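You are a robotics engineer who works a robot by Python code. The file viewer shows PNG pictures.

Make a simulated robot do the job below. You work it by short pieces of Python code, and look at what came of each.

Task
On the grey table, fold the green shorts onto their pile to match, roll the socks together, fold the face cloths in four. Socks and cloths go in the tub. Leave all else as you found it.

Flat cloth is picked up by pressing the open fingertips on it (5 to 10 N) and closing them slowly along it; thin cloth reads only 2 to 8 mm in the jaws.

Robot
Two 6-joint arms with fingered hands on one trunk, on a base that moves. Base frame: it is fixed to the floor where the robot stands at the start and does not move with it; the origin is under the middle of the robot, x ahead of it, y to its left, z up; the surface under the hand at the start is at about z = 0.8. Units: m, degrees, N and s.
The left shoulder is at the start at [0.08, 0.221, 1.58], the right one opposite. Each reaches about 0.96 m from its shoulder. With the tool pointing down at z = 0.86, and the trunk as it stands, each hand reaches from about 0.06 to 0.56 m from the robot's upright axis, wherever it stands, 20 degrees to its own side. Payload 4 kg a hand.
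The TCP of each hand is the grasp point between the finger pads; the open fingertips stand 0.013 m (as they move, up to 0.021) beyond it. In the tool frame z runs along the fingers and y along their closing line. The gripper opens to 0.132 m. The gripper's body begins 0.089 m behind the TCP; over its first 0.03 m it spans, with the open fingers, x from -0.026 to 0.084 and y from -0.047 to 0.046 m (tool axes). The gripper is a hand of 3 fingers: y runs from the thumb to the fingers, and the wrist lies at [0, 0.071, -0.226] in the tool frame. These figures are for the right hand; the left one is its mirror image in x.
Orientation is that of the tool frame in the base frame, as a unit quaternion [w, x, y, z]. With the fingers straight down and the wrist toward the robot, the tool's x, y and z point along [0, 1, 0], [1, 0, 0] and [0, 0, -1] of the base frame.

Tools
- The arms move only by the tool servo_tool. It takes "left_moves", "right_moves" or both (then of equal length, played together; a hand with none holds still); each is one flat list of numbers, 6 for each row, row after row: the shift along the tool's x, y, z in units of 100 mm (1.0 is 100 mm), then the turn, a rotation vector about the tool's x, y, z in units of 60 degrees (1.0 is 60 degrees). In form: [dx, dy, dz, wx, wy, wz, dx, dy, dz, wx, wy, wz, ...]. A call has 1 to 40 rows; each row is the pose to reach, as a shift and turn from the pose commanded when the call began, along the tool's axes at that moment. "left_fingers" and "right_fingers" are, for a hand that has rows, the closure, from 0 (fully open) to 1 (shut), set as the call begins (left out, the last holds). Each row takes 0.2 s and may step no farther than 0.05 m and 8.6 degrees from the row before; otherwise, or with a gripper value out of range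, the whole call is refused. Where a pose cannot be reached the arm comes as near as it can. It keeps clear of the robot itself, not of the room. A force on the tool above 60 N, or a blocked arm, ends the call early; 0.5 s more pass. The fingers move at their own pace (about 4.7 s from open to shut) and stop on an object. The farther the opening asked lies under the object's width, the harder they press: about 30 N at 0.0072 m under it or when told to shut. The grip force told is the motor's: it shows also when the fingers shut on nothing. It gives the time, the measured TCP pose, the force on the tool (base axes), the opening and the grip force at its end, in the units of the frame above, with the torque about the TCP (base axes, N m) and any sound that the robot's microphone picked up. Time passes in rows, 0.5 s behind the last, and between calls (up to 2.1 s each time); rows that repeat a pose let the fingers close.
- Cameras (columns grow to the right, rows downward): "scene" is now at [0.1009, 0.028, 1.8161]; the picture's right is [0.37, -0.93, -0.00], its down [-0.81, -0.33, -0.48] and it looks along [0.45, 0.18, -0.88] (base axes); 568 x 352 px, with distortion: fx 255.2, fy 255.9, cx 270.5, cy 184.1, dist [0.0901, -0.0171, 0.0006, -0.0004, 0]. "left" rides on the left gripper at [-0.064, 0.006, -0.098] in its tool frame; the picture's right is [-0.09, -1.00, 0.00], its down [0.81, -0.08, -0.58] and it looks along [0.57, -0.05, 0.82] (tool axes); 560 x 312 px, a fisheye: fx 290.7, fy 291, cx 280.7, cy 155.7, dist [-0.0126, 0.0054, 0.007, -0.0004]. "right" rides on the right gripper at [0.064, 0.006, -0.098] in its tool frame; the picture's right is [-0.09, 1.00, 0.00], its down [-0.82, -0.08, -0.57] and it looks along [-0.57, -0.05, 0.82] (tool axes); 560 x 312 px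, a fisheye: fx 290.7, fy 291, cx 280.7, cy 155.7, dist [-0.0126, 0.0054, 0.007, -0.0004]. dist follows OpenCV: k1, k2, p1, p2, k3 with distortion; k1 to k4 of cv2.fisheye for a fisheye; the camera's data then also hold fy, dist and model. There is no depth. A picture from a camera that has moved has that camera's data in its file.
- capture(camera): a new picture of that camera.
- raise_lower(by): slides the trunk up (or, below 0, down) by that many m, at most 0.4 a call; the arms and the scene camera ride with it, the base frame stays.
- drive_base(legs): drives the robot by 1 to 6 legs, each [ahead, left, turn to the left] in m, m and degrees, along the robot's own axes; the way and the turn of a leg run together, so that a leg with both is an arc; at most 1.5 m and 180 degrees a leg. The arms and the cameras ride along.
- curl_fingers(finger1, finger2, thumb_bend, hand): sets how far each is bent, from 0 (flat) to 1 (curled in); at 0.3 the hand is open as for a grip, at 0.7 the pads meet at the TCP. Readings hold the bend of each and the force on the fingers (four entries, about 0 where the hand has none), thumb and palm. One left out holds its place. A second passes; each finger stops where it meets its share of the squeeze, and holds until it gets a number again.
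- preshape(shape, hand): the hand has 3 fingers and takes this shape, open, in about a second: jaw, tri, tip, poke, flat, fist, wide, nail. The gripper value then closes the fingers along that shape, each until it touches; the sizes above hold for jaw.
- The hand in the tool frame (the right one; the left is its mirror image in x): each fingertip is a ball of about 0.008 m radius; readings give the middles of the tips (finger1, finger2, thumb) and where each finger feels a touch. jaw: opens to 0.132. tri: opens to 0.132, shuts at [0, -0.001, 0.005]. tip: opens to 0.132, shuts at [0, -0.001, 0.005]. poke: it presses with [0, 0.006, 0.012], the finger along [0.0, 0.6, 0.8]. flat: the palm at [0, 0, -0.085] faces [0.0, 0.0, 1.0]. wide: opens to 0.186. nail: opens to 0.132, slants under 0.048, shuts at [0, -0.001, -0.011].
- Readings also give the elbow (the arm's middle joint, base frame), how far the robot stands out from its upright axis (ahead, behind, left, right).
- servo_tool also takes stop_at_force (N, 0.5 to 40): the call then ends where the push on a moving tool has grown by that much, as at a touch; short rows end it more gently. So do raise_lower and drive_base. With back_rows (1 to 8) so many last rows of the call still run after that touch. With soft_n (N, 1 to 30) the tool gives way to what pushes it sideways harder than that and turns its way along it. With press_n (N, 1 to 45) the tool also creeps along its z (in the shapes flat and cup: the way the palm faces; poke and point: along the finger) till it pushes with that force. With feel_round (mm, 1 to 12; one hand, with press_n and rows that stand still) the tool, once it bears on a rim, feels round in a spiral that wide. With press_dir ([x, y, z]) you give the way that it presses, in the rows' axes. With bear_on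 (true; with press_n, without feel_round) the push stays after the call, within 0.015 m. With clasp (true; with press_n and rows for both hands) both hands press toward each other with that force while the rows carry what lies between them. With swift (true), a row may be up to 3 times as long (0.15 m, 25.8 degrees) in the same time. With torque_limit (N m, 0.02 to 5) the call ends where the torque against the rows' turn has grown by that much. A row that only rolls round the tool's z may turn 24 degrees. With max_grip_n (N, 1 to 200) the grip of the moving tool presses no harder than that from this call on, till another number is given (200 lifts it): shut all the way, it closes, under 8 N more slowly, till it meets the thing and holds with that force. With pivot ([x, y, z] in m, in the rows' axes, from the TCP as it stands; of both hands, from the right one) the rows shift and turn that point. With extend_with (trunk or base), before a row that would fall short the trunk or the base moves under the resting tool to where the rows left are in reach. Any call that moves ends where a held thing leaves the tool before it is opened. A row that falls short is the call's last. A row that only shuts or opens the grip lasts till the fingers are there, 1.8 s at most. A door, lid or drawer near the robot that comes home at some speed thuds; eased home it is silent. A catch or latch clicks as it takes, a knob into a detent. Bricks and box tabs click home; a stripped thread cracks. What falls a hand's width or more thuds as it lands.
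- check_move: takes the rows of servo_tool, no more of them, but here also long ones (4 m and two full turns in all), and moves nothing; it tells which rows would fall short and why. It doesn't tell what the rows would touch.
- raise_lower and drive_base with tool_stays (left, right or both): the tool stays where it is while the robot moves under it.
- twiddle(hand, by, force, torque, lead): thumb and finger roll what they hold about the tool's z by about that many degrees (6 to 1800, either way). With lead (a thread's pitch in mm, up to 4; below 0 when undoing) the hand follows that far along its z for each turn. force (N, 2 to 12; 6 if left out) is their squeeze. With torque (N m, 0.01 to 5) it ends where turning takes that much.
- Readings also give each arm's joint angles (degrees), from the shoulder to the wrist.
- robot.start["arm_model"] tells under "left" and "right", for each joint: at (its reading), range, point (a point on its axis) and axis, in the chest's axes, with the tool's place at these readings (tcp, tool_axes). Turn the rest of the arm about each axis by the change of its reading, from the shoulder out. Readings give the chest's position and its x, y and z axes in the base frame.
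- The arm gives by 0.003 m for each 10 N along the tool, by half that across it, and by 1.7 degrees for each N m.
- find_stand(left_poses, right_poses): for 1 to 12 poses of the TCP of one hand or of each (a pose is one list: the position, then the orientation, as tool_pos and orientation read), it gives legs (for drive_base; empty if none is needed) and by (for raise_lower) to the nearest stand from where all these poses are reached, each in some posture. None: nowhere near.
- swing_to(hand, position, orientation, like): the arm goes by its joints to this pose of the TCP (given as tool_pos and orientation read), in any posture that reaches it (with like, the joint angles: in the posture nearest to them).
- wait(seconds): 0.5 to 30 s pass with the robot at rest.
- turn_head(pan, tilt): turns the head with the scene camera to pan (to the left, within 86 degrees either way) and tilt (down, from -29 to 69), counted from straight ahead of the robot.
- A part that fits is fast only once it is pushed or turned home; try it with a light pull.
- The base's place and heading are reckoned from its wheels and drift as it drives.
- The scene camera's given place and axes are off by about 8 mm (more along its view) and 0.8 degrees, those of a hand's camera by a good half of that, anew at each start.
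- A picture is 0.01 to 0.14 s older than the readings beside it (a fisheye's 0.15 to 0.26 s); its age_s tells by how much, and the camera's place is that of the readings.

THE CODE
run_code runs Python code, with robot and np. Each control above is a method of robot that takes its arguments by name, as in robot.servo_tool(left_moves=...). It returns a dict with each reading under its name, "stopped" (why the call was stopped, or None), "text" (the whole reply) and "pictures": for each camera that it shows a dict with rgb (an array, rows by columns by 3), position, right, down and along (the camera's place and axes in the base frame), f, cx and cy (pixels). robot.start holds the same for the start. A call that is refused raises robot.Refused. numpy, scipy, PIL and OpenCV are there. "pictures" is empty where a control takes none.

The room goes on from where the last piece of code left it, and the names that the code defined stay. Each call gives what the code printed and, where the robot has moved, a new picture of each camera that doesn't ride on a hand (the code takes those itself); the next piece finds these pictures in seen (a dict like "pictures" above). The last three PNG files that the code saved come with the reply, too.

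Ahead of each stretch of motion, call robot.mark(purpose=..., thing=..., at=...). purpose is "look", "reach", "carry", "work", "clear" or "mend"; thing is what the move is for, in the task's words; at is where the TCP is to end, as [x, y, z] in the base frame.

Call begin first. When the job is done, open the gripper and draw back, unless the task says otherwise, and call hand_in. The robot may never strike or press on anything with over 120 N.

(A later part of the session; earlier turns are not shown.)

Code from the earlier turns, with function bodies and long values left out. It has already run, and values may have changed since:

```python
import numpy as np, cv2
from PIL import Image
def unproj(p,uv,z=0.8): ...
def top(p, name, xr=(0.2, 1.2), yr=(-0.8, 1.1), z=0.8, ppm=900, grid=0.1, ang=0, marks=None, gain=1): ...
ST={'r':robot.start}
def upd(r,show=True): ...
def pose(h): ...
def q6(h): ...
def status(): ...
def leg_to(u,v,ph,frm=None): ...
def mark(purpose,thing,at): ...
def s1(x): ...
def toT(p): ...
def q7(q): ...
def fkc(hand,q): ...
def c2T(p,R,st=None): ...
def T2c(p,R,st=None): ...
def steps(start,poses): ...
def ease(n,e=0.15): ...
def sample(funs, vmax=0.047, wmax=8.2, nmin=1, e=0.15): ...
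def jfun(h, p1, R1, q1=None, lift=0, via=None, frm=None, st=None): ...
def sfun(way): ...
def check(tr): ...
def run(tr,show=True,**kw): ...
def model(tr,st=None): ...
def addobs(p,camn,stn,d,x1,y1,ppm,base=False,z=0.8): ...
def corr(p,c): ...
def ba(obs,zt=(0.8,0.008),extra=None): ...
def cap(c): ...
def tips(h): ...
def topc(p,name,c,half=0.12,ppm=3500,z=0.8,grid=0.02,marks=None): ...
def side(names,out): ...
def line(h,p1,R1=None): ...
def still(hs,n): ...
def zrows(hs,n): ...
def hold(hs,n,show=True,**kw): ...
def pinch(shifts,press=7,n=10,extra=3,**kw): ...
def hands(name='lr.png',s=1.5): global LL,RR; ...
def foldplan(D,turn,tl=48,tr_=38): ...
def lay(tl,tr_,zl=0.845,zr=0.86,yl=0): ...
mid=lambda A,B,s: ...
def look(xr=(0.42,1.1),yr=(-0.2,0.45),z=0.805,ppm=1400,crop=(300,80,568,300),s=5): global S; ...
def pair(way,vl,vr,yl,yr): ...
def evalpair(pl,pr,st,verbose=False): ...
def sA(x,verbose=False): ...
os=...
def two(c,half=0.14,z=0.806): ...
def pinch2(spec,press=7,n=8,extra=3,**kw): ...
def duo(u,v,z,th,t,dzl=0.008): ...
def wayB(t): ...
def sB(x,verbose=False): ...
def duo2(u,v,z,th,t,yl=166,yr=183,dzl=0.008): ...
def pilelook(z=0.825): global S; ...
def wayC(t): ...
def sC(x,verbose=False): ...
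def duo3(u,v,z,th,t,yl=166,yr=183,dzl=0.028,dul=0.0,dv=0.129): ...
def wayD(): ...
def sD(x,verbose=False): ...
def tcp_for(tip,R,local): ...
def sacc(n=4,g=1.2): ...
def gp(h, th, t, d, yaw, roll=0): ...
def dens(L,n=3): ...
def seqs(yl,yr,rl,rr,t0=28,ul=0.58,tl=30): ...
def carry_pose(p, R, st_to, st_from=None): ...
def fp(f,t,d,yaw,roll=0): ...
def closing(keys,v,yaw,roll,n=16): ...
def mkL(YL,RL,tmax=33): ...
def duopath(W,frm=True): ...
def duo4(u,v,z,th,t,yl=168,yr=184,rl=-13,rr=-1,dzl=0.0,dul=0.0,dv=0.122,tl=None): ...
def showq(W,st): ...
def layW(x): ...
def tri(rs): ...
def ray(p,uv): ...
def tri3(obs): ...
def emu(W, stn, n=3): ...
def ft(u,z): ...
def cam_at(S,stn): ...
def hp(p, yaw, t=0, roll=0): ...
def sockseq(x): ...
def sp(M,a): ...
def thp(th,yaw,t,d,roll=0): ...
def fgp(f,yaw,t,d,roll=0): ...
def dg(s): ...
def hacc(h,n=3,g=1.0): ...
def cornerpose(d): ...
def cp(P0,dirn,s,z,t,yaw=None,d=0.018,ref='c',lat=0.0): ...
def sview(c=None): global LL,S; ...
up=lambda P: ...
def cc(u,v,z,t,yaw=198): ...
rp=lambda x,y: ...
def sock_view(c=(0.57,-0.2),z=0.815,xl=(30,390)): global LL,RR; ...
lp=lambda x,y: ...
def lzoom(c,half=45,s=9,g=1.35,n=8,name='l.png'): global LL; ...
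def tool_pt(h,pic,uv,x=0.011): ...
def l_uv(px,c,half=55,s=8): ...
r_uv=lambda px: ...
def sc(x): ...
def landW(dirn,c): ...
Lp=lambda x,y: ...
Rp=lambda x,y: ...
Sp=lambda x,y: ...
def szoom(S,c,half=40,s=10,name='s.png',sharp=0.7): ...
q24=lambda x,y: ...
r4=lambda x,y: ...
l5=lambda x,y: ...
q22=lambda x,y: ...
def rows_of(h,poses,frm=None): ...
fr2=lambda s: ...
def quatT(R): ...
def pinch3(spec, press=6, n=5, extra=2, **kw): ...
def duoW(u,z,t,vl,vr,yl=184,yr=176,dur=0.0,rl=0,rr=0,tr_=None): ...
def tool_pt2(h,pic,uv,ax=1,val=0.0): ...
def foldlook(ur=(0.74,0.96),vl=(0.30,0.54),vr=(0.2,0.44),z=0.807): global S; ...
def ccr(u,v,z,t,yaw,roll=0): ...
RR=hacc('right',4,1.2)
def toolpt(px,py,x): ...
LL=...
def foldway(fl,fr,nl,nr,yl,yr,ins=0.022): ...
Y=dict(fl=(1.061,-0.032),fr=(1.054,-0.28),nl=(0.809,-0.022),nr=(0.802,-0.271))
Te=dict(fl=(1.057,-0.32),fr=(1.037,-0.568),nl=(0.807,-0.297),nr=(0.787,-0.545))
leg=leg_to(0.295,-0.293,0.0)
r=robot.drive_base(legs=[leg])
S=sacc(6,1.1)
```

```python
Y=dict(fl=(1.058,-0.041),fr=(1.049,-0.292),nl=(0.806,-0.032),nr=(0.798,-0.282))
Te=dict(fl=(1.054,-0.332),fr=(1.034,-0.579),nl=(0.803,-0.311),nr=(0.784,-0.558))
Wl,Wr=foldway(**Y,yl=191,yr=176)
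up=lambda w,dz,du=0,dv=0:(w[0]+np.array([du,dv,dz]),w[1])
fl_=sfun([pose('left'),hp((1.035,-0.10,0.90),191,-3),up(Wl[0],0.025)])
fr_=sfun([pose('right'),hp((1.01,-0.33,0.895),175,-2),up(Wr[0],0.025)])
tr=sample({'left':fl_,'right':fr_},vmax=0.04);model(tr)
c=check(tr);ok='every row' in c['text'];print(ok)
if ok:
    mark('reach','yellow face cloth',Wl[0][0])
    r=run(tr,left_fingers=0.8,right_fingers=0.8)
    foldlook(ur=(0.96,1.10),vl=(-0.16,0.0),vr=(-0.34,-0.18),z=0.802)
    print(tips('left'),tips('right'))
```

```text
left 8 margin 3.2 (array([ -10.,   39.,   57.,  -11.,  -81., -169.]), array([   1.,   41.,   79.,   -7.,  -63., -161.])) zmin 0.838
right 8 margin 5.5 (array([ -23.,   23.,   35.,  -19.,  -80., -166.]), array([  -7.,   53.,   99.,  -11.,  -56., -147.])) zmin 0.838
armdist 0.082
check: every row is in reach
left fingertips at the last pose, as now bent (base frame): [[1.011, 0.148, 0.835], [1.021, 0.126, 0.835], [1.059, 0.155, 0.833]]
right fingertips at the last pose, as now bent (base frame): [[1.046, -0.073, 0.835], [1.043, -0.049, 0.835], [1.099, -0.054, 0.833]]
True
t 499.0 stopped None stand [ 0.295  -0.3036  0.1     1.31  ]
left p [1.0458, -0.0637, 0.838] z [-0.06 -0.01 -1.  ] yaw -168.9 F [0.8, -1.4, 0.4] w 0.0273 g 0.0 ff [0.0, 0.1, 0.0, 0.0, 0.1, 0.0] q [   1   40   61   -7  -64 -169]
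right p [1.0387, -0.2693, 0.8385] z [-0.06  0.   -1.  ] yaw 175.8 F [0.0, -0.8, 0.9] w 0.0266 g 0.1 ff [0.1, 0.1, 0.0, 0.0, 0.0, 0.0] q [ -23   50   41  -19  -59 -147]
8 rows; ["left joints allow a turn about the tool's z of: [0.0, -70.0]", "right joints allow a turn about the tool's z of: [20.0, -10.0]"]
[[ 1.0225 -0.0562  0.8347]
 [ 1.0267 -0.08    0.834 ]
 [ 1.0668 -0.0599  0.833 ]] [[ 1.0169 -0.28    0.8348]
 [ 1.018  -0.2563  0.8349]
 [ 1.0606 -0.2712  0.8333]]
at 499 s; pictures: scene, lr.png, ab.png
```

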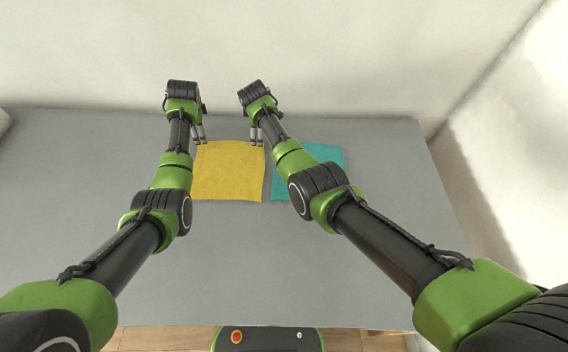

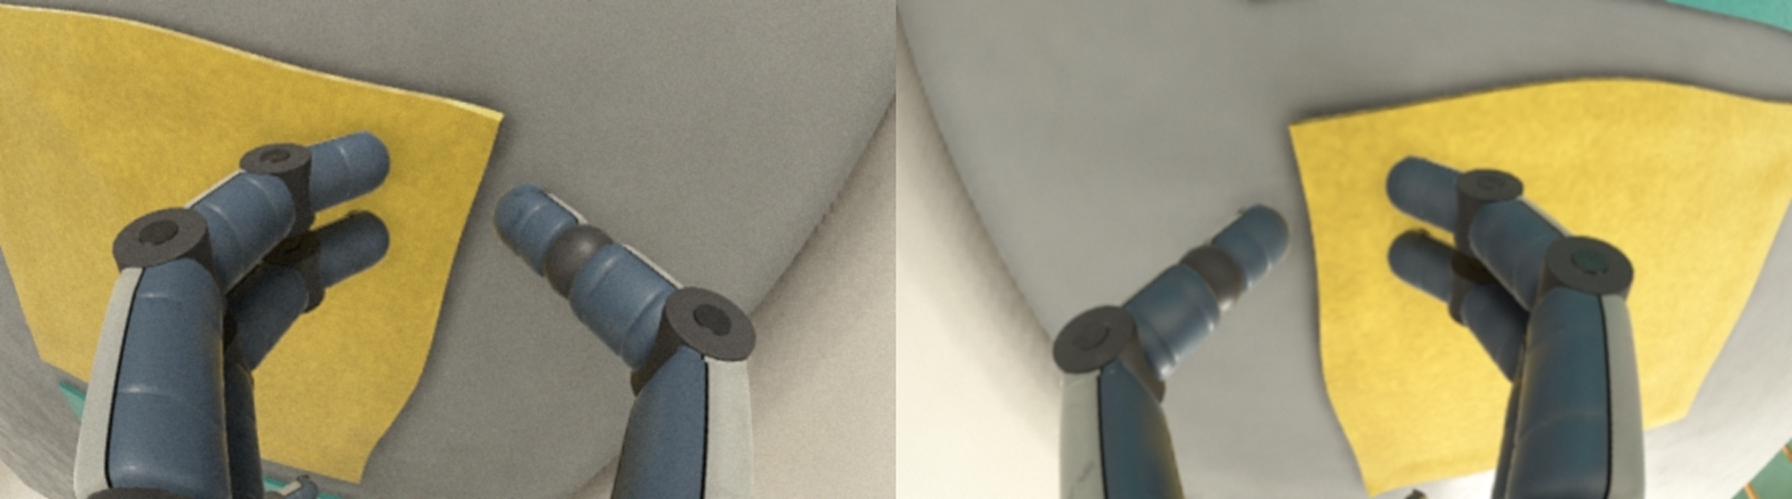

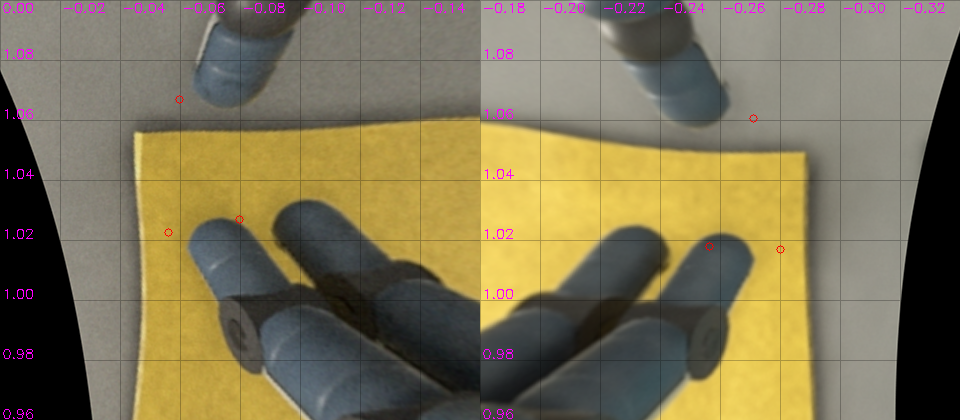

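```python
Y.update(fl=(1.056,-0.043),fr=(1.0475,-0.290))
Wl,Wr=foldway(**Y,yl=191,yr=176)
tr=sample({'left':line('left',*Wl[0]),'right':line('right',*Wr[0])},vmax=0.012)
mark('reach','yellow face cloth',Wl[0][0])
r=run(tr,show=True)
print(tips('left'),tips('right'))
mark('work','yellow face cloth',Wl[0][0])
r=pinch3({'left':(0.012,0.0012),'right':(0.012,0.0012)},press=6,n=5,extra=2,max_grip_n=10)
hands(s=1.6)
print(tips('left'),tips('right'))
```

```text
t 500.1 stopped None stand [ 0.2951 -0.3036  0.1     1.3102]
left p [1.0437, -0.0649, 0.815] z [-0.07 -0.01 -1.  ] yaw -169.0 F [1.1, -0.3, 3.2] w 0.0273 g 0.0 ff [0.1, 0.0, 0.0, 0.0, 0.4, 0.0] q [   0   40   57   -7  -61 -168]
right p [1.0367, -0.2681, 0.8156] z [-0.06  0.   -1.  ] yaw 176.3 F [0.9, -1.3, 6.0] w 0.027 g 0.1 ff [0.0, 0.0, 0.1, 0.0, 1.0, 0.0] q [ -23   52   35  -20  -54 -146]
3 rows; ["left joints allow a turn about the tool's z of: [0.0, -60.0]", "right joints allow a turn about the tool's z of: [10.0, -20.0]"]
[[ 1.0204 -0.0574  0.812 ]
 [ 1.0259 -0.0802  0.8109]
 [ 1.0647 -0.0611  0.8097]] [[ 1.0162 -0.2789  0.8121]
 [ 1.017  -0.2546  0.8117]
 [ 1.0598 -0.2696  0.8103]]
t 502.1 stopped None stand [ 0.295  -0.3036  0.1     1.3101]
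left p [1.0318, -0.0674, 0.8161] z [-0.07 -0.01 -1.  ] yaw -168.9 F [-0.1, -1.5, 7.6] w 0.0 g 10.1 ff [0.1, 0.0, 0.0, 0.1, 0.0, 0.1] q [   0   37   61   -7  -63 -168]
right p [1.0244, -0.2666, 0.8171] z [-0.06  0.01 -1.  ] yaw 176.3 F [-0.3, 0.3, 7.6] w 0.0 g 9.7 ff [0.0, 0.0, 0.1, 0.0, 0.0, 0.0] q [ -24   48   42  -19  -58 -147]
[[ 1.0225 -0.0572  0.8106]
 [ 1.0284 -0.0803  0.8118]
 [ 1.0434 -0.0649  0.8104]] [[ 1.0173 -0.2778  0.8126]
 [ 1.0188 -0.2534  0.8115]
 [ 1.0336 -0.2668  0.8108]]
at 502 s; pictures: scene, lr.png
```

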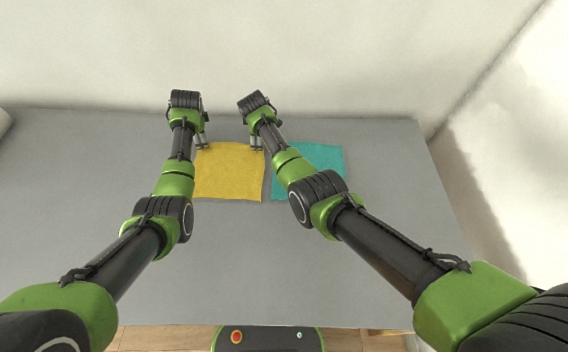

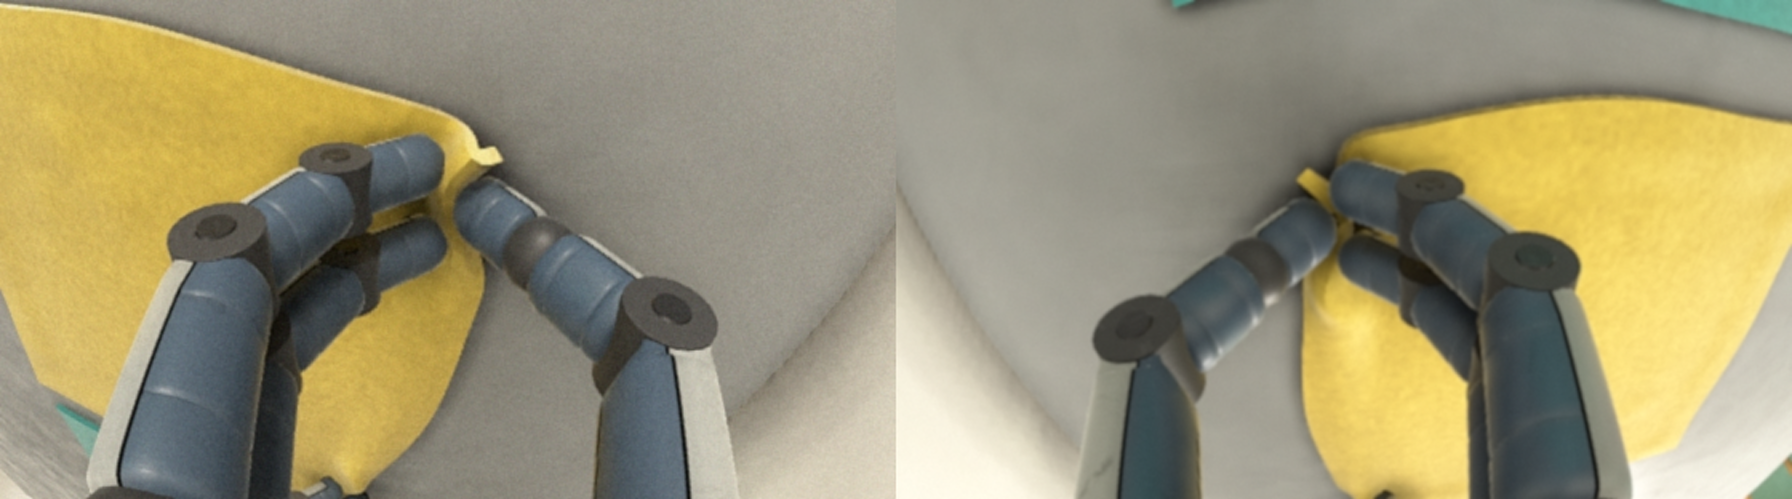

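```python
Wl[1]=up(Wl[1],0,-0.004);Wr[1]=up(Wr[1],0,-0.004)
tr=sample({'left':sfun([pose('left'),Wl[1]]),'right':sfun([pose('right'),Wr[1]])},vmax=0.018)
mark('work','yellow face cloth',Wl[-1][0])
r=run(tr)
hands(s=1.6)
```

```text
t 503.6 stopped None stand [ 0.295  -0.3036  0.1     1.31  ]
left p [1.0093, -0.0627, 0.8627] z [ 0.17  0.04 -0.98] yaw -169.3 F [1.4, -1.5, 1.0] w 0.0 g 9.9 ff [0.0, 0.1, 0.1, 0.0, 0.0, 0.0] q [   0   25   86  -10  -62 -169]
right p [1.0024, -0.2675, 0.8611] z [ 0.17 -0.01 -0.99] yaw 176.0 F [0.2, -0.3, 0.0] w 0.0 g 5.0 ff [0.0, 0.0, 0.0, 0.1, 0.0, 0.0] q [ -27   34   72  -26  -62 -146]
4 rows; ["left joints allow a turn about the tool's z of: [0.0, -120.0]", "right joints allow a turn about the tool's z of: [90.0, -20.0]"]
at 505 s; pictures: scene, lr.png
```

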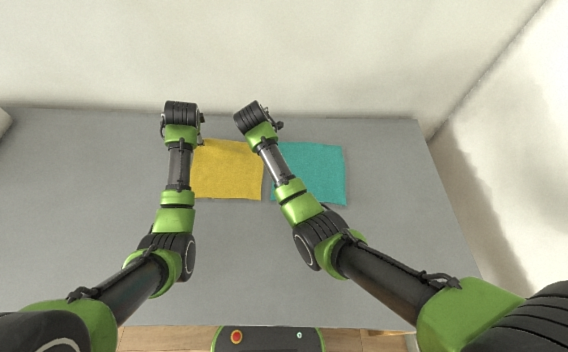

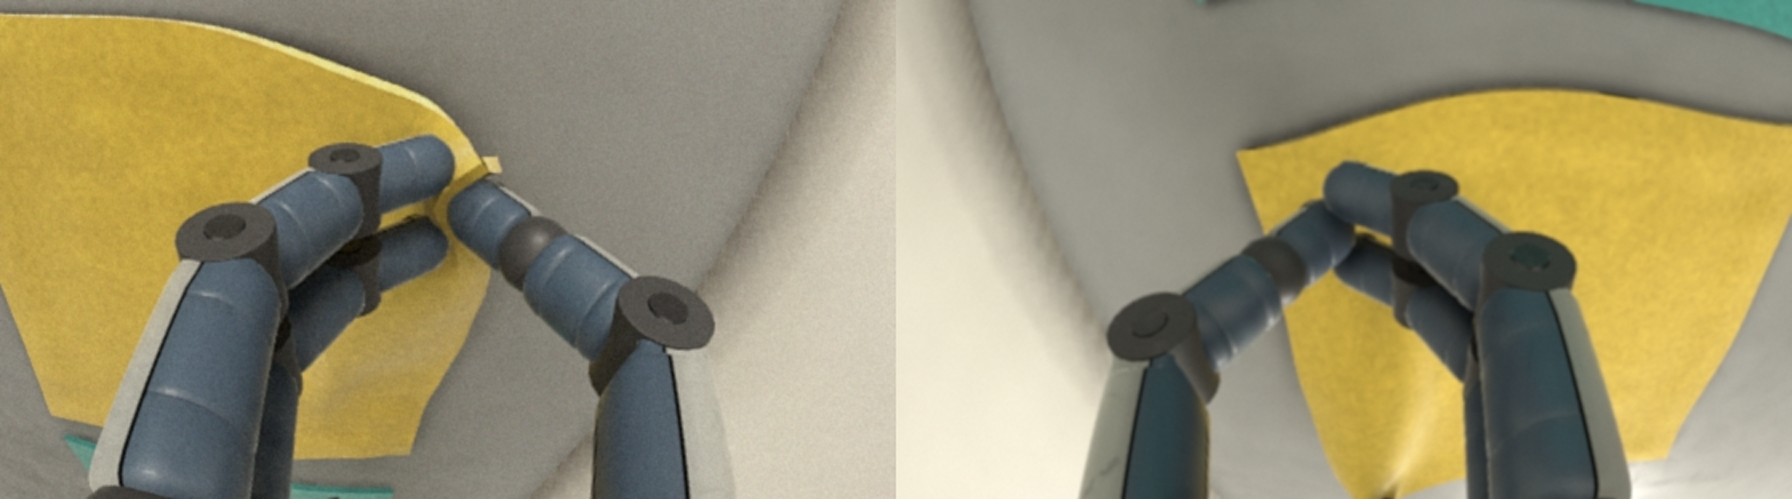

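```python
RR=hacc('right',3,1.0)
top(RR,'b.png',xr=(0.76,1.10),yr=(-0.36,-0.0),z=0.804,ppm=2800,grid=0.02,marks=tips('right'))
S=sacc(6,1.1)
top(S,'t.png',xr=(0.76,1.10),yr=(-0.36,-0.0),z=0.804,ppm=2800,grid=0.02)
print(unproj(RR,[[1236/1.6-560,151/1.6]],0.804))
```

```text
[[ 1.0536 -0.2707  0.804 ]]
at 511 s; pictures: b.png, t.png
```

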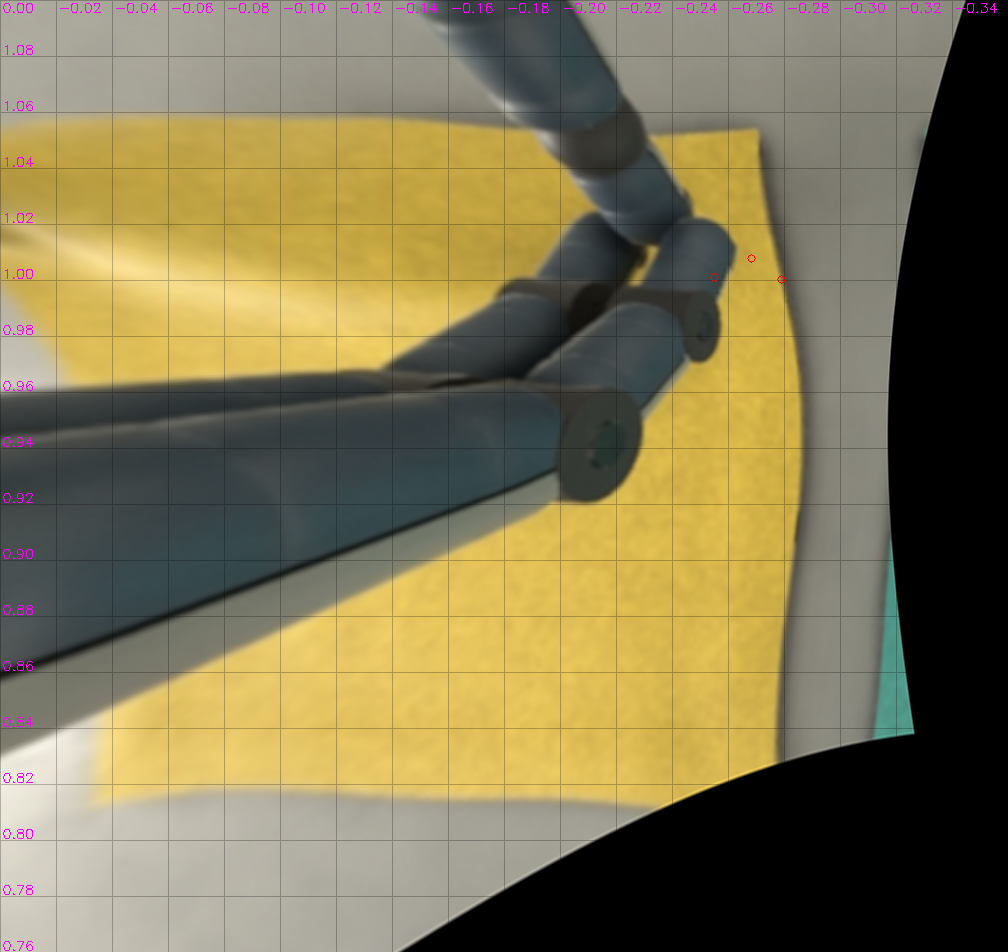

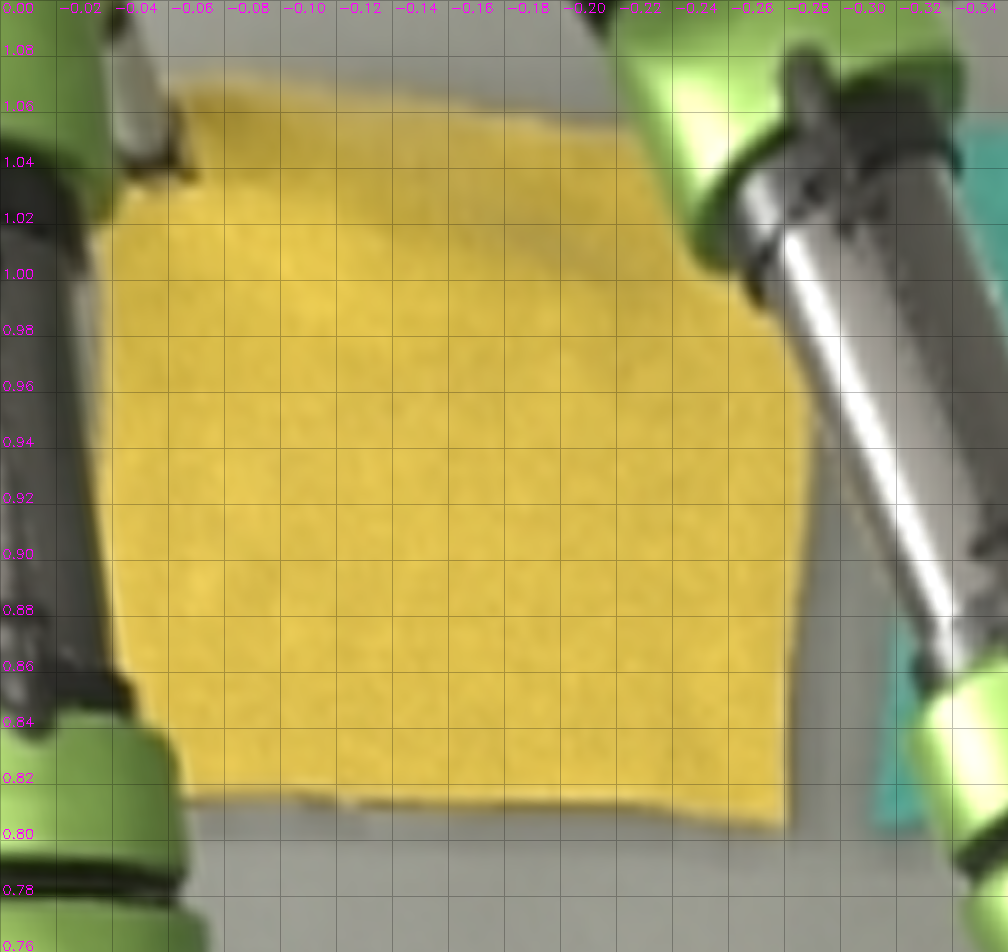

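```python
g=hp((1.027,-0.251,0.8160),178,0)
tr=sample({'right':sfun([pose('right'),hp((1.018,-0.257,0.846),177,4),up(g,0.011),g])},vmax=0.012,nmin=6)
model(tr);mark('mend','yellow face cloth',g[0])
r=run(tr,right_fingers=0.765)
print(tips('right'))
hands(s=1.6)
```

```text
right 6 margin 17.1 (array([ -27.,   37.,   39.,  -25.,  -61., -146.]), array([ -25.,   49.,   65.,  -21.,  -53., -145.])) zmin 0.816
t 513.0 stopped None stand [ 0.2951 -0.3036  0.1     1.31  ]
left p [1.0094, -0.0628, 0.8621] z [ 0.17  0.04 -0.98] yaw -169.3 F [1.7, -1.5, 0.5] w 0.0 g 10.2 ff [0.1, 0.0, 0.0, 0.0, 0.1, 0.0] q [   0   25   86  -10  -62 -168]
right p [1.0275, -0.2505, 0.8174] z [-0. -0. -1.] yaw 178.2 F [0.4, 0.0, 2.1] w 0.0311 g 0.0 ff [0.1, 0.1, 0.0, 0.0, 0.0, 0.0] q [ -26   47   44  -22  -56 -146]
6 rows; ["right joints allow a turn about the tool's z of: [30.0, -20.0]"]
[[ 1.0044 -0.2615  0.8124]
 [ 1.0051 -0.2378  0.8126]
 [ 1.0516 -0.2515  0.8134]]
at 513 s; pictures: scene, lr.png
```

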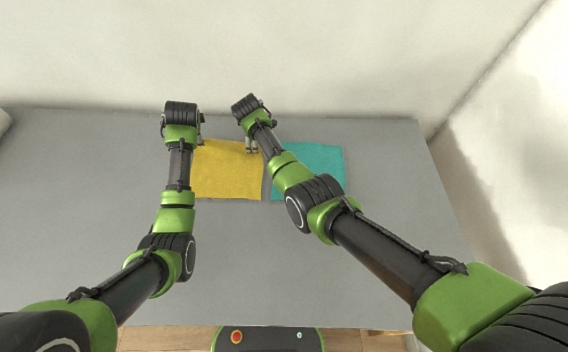

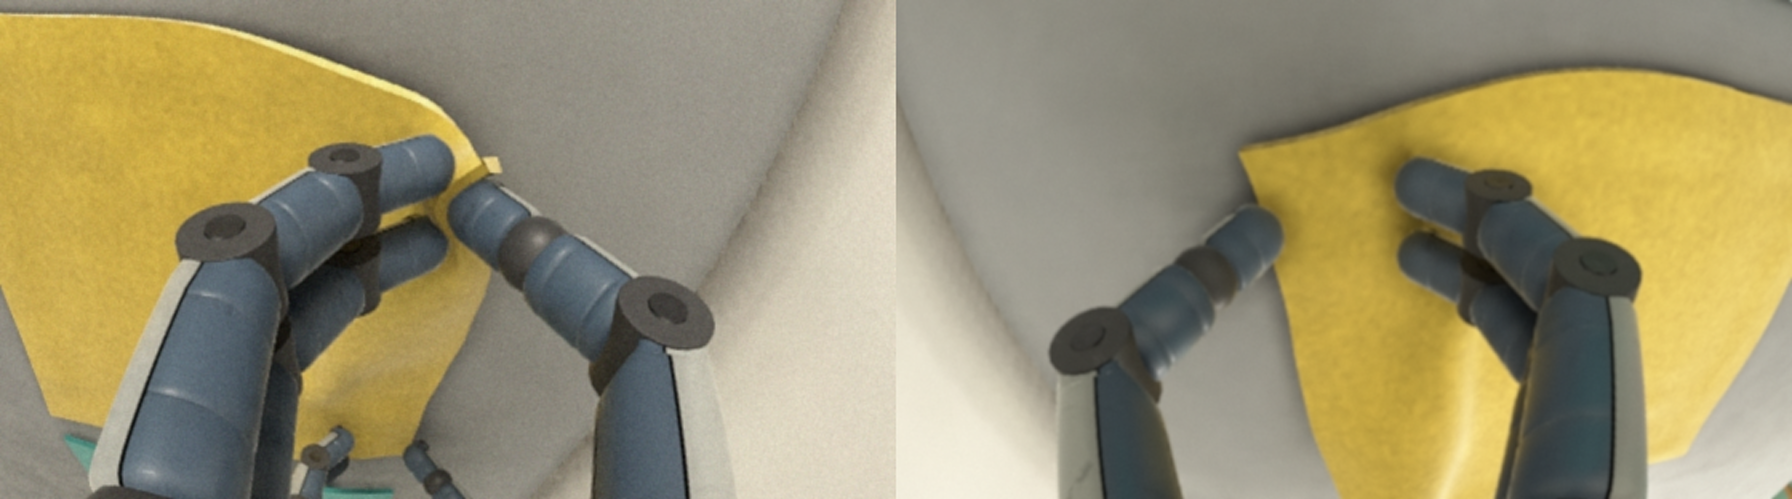

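```python
r=pinch3({'right':(0.008,0.0008)},press=7,n=6,extra=1,max_grip_n=12)
print(tips('right'))
RR=hacc('right',3,1.0)
Image.fromarray(cv2.resize(RR['rgb'][40:240,150:450],None,fx=4,fy=4,interpolation=cv2.INTER_CUBIC)).save('r.png')
```

```text
t 515.0 stopped None stand [ 0.2951 -0.3036  0.1     1.3101]
left p [1.0091, -0.0629, 0.8624] z [ 0.17  0.04 -0.98] yaw -169.3 F [1.5, -1.5, 0.2] w 0.0 g 10.3 ff [0.1, 0.1, 0.0, 0.1, 0.0, 0.1] q [   0   25   86  -10  -62 -168]
right p [1.0199, -0.2498, 0.8173] z [ 0.   -0.01 -1.  ] yaw 178.2 F [-0.8, -0.5, 8.7] w 0.0 g 11.9 ff [0.0, 0.0, 0.0, 0.1, 0.0, 0.0] q [ -26   45   46  -21  -57 -146]
[[ 1.0108 -0.2612  0.8116]
 [ 1.0107 -0.2375  0.8108]
 [ 1.028  -0.2502  0.8126]]
at 515 s; pictures: scene, r.png
```

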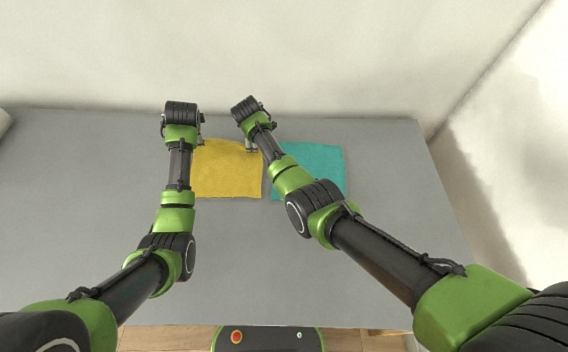

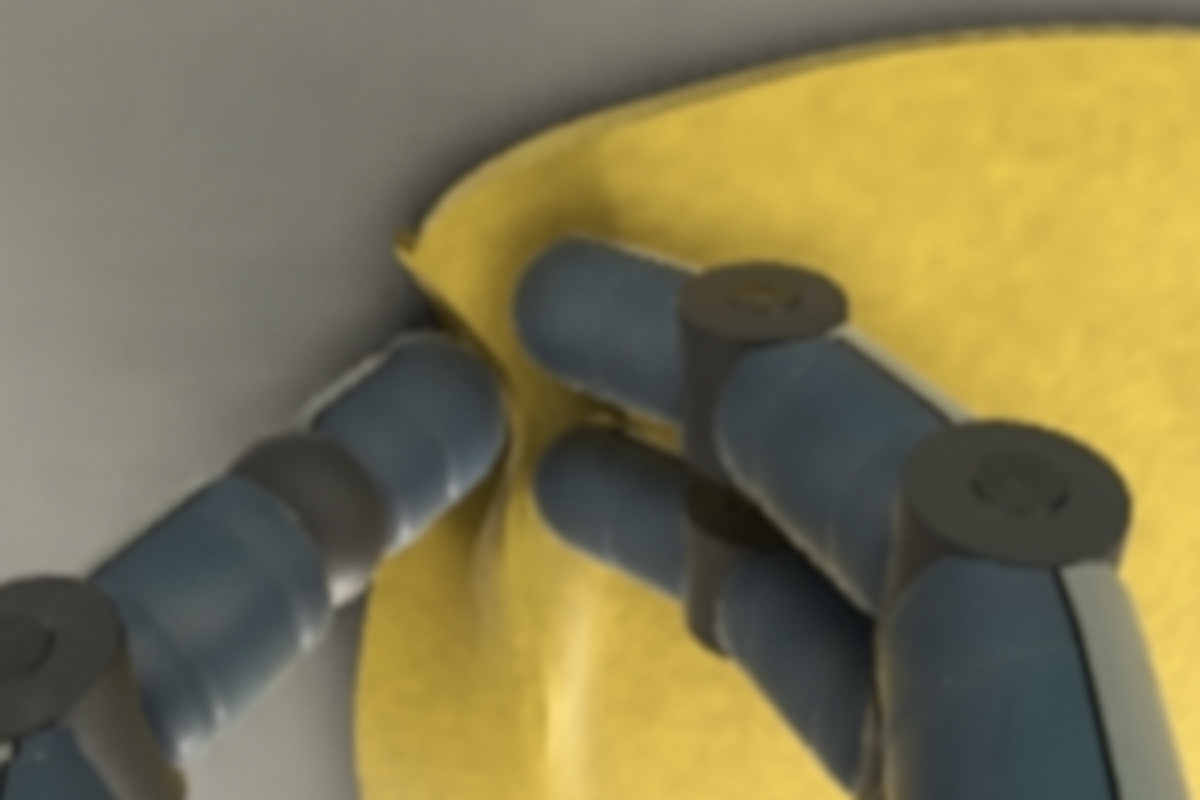

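```python
tr=sample({'right':sfun([pose('right'),hp((1.017,-0.252,0.835),178,2),hp((1.002,-0.258,0.863),177,10)])},vmax=0.014)
mark('work','yellow face cloth',Wr[-1][0])
r=run(tr)
hands(s=1.6)
```

```text
t 516.5 stopped None stand [ 0.295  -0.3036  0.1     1.31  ]
left p [1.0095, -0.0629, 0.8622] z [ 0.17  0.04 -0.98] yaw -169.3 F [0.7, -1.6, 0.9] w 0.0 g 9.4 ff [0.0, 0.0, 0.0, 0.0, 0.0, 0.1] q [   0   25   86  -10  -62 -168]
right p [1.0008, -0.2586, 0.8586] z [ 0.17 -0.01 -0.99] yaw 176.9 F [0.5, -0.3, -0.2] w 0.0 g 11.7 ff [0.0, 0.1, 0.1, 0.0, 0.0, 0.0] q [ -28   34   71  -26  -62 -146]
4 rows; ["right joints allow a turn about the tool's z of: [90.0, -20.0]"]
at 517 s; pictures: scene, lr.png
```

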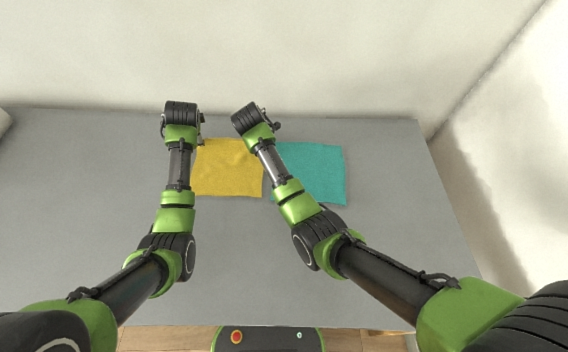

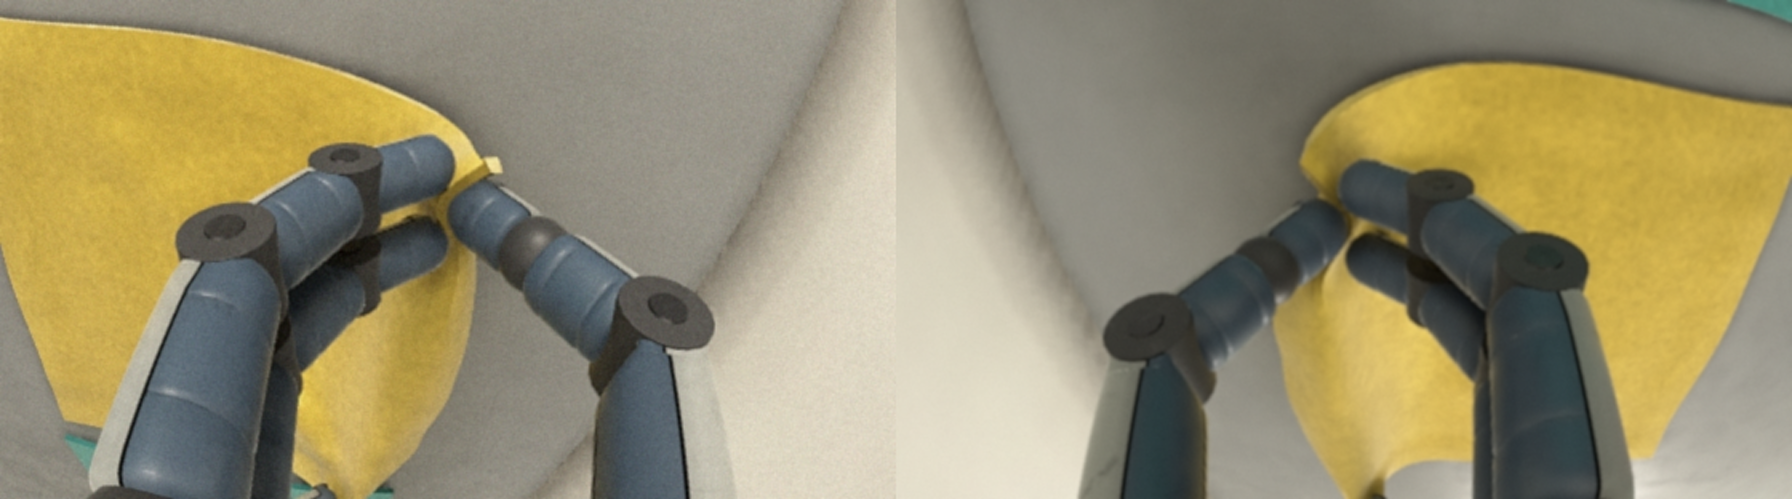

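```python
S=sacc(6,1.1)
top(S,'t.png',xr=(0.76,1.10),yr=(-0.36,-0.0),z=0.804,ppm=2800,grid=0.02)
LL=hacc('left',3);RR=hacc('right',3)
top(LL,'a.png',xr=(0.76,0.96),yr=(-0.32,-0.0),z=0.804,ppm=2000,grid=0.02)
top(RR,'b.png',xr=(0.76,0.96),yr=(-0.32,-0.0),z=0.804,ppm=2000,grid=0.02)
side(['a.png','b.png'],'ab.png');os.remove('a.png');os.remove('b.png')
```

```text
at 517 s; pictures: t.png, ab.png
```

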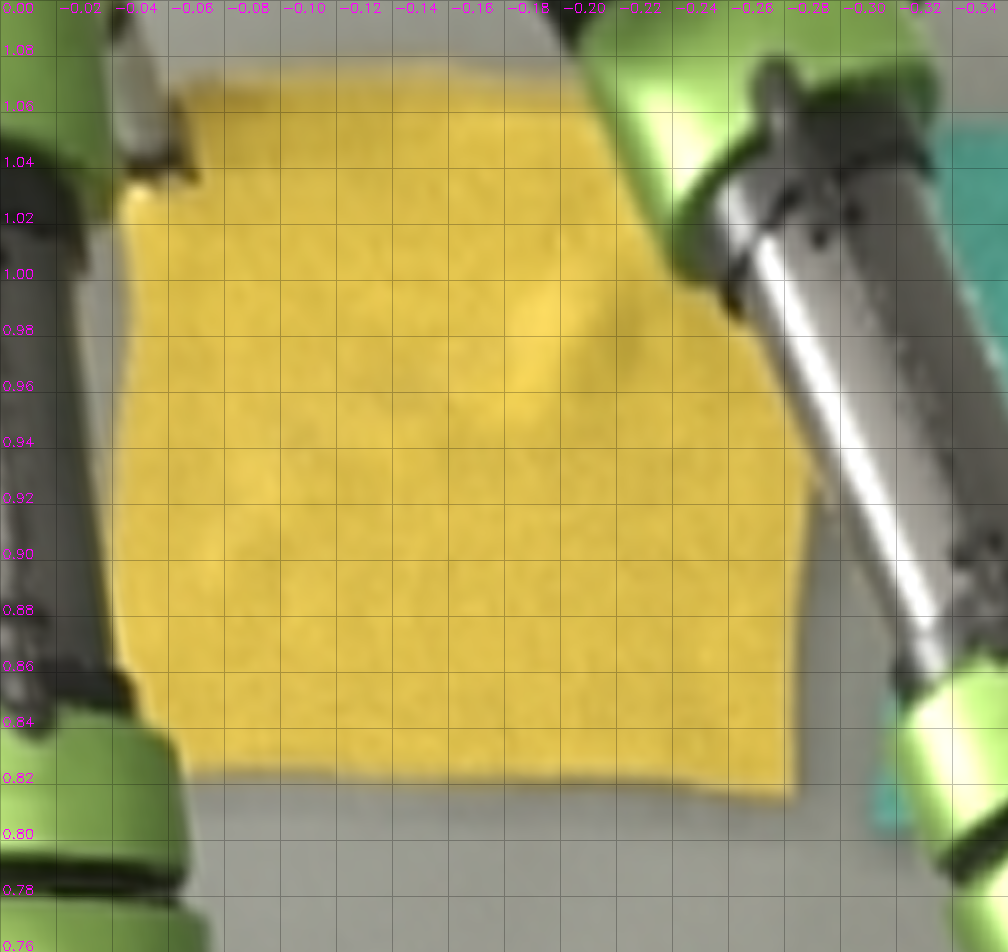

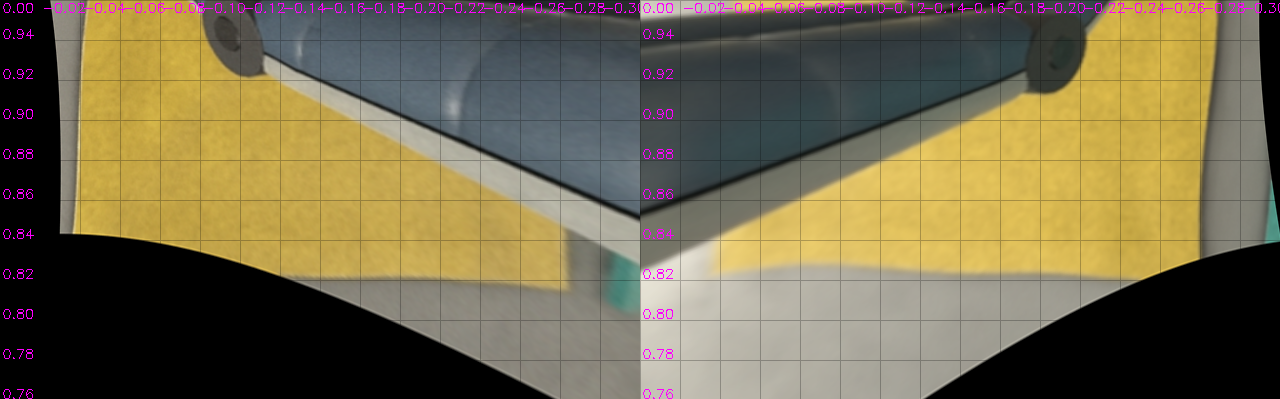

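```python
AL=[hp((0.973,-0.062,0.903),191,25),hp((0.927,-0.061,0.911),191,35),hp((0.89,-0.060,0.892),191,36),hp((0.866,-0.059,0.860),191,35)]
AR=[hp((0.968,-0.259,0.897),176,25),hp((0.924,-0.260,0.904),176,35),hp((0.89,-0.260,0.887),176,36),hp((0.868,-0.260,0.858),176,35)]
tr=sample({'left':sfun([pose('left')]+AL),'right':sfun([pose('right')]+AR)},vmax=0.022)
model(tr);c=check(tr);ok='every row' in c['text'];print(ok)
if ok:
    mark('work','yellow face cloth',(0.848,-0.058,0.829))
    r=run(tr)
    foldlook(ur=(0.76,1.0),vl=(-0.18,0.02),vr=(-0.34,-0.14),z=0.804)
```

```text
left 9 margin 3.7 (array([  -2.,  -10.,   89.,  -22.,  -60., -168.]), array([  -0.,   23.,  118.,  -10.,  -35., -158.])) zmin 0.86
right 9 margin 27.4 (array([ -42.,    6.,   73.,  -58.,  -61., -145.]), array([ -28.,   33.,  101.,  -29.,  -55., -123.])) zmin 0.858
armdist 0.04
check: every row is in reach
left fingertips at the last pose, as now bent (base frame): [[0.855, 0.126, 0.852], [0.864, 0.104, 0.853], [0.871, 0.119, 0.862]]
right fingertips at the last pose, as now bent (base frame): [[0.901, -0.094, 0.849], [0.898, -0.07, 0.849], [0.911, -0.081, 0.858]]
True
t 519.0 stopped None stand [ 0.2951 -0.3036  0.1     1.31  ]
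left p [0.8661, -0.0593, 0.8599] z [ 0.56  0.11 -0.82] yaw -169.1 F [1.5, -3.1, 1.7] w 0.0 g 10.2 ff [0.0, 0.0, 0.0, 0.1, 0.0, 0.1] q [  -2  -10  118  -22  -36 -159]
right p [0.8679, -0.2603, 0.8579] z [ 0.58 -0.04 -0.82] yaw 176.3 F [-0.3, 0.6, -0.7] w 0.0 g 12.4 ff [0.0, 0.0, 0.1, 0.0, 0.1, 0.0] q [ -42    5  101  -58  -56 -123]
9 rows; ["left joints allow a turn about the tool's z of: [0.0, -120.0]", "right joints allow a turn about the tool's z of: [100.0, -30.0]"]
at 519 s; pictures: scene, lr.png, ab.png
```

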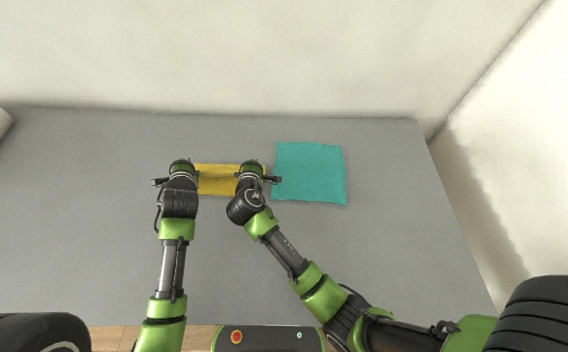

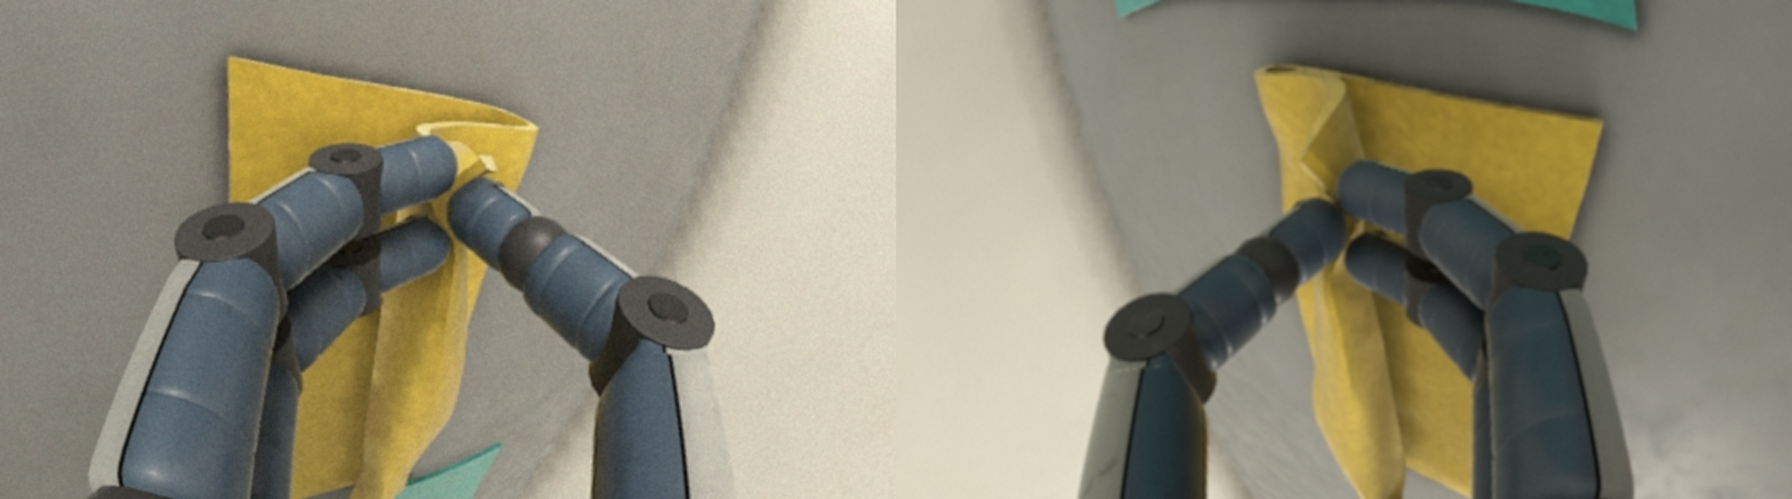

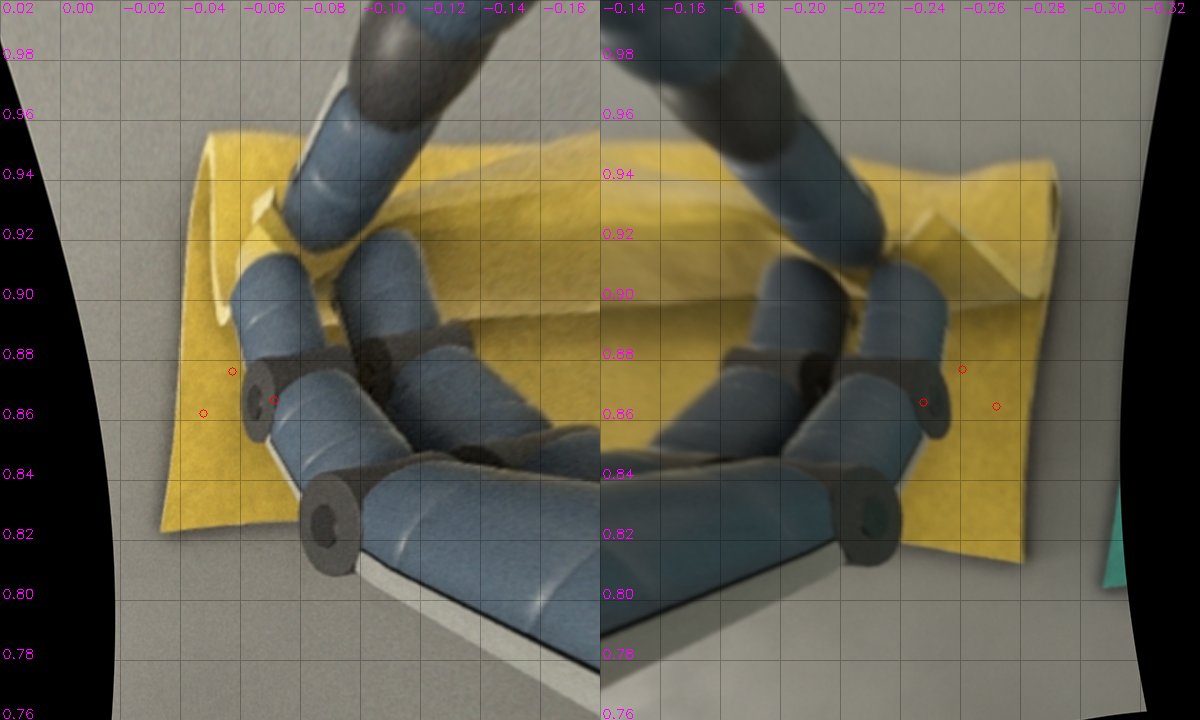

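```python
LLand=hp((0.850,-0.058,0.829),191,33);RLand=hp((0.849,-0.260,0.829),176,33)
tr=sample({'left':sfun([pose('left'),hp((0.856,-0.0585,0.845),191,34),LLand]),'right':sfun([pose('right'),hp((0.857,-0.26,0.844),176,34),RLand])},vmax=0.014)
mark('work','yellow face cloth',LLand[0])
r=run(tr)
foldlook(ur=(0.76,1.0),vl=(-0.18,0.02),vr=(-0.34,-0.14),z=0.808)
print(tips('left'),tips('right'))
```

```text
t 520.0 stopped None stand [ 0.295  -0.3036  0.1     1.31  ]
left p [0.8498, -0.058, 0.8299] z [ 0.54  0.1  -0.84] yaw -169.0 F [0.8, -3.5, 3.0] w 0.0 g 10.2 ff [0.0, 0.1, 0.0, 0.0, 0.0, 0.0] q [  -2  -13  116  -22  -33 -157]
right p [0.8487, -0.2597, 0.8294] z [ 0.54 -0.04 -0.84] yaw 175.7 F [-0.1, 0.7, -0.9] w 0.0 g 12.3 ff [0.1, 0.0, 0.0, 0.1, 0.1, 0.0] q [ -44    4  100  -59  -56 -120]
3 rows; ["left joints allow a turn about the tool's z of: [0.0, -130.0]", "right joints allow a turn about the tool's z of: [100.0, -30.0]"]
[[ 0.8458 -0.0467  0.8229]
 [ 0.8501 -0.0702  0.823 ]
 [ 0.8601 -0.0561  0.8314]] [[ 0.8446 -0.2715  0.8199]
 [ 0.8462 -0.2473  0.8195]
 [ 0.8574 -0.2604  0.829 ]]
at 520 s; pictures: scene, lr.png, ab.png
```

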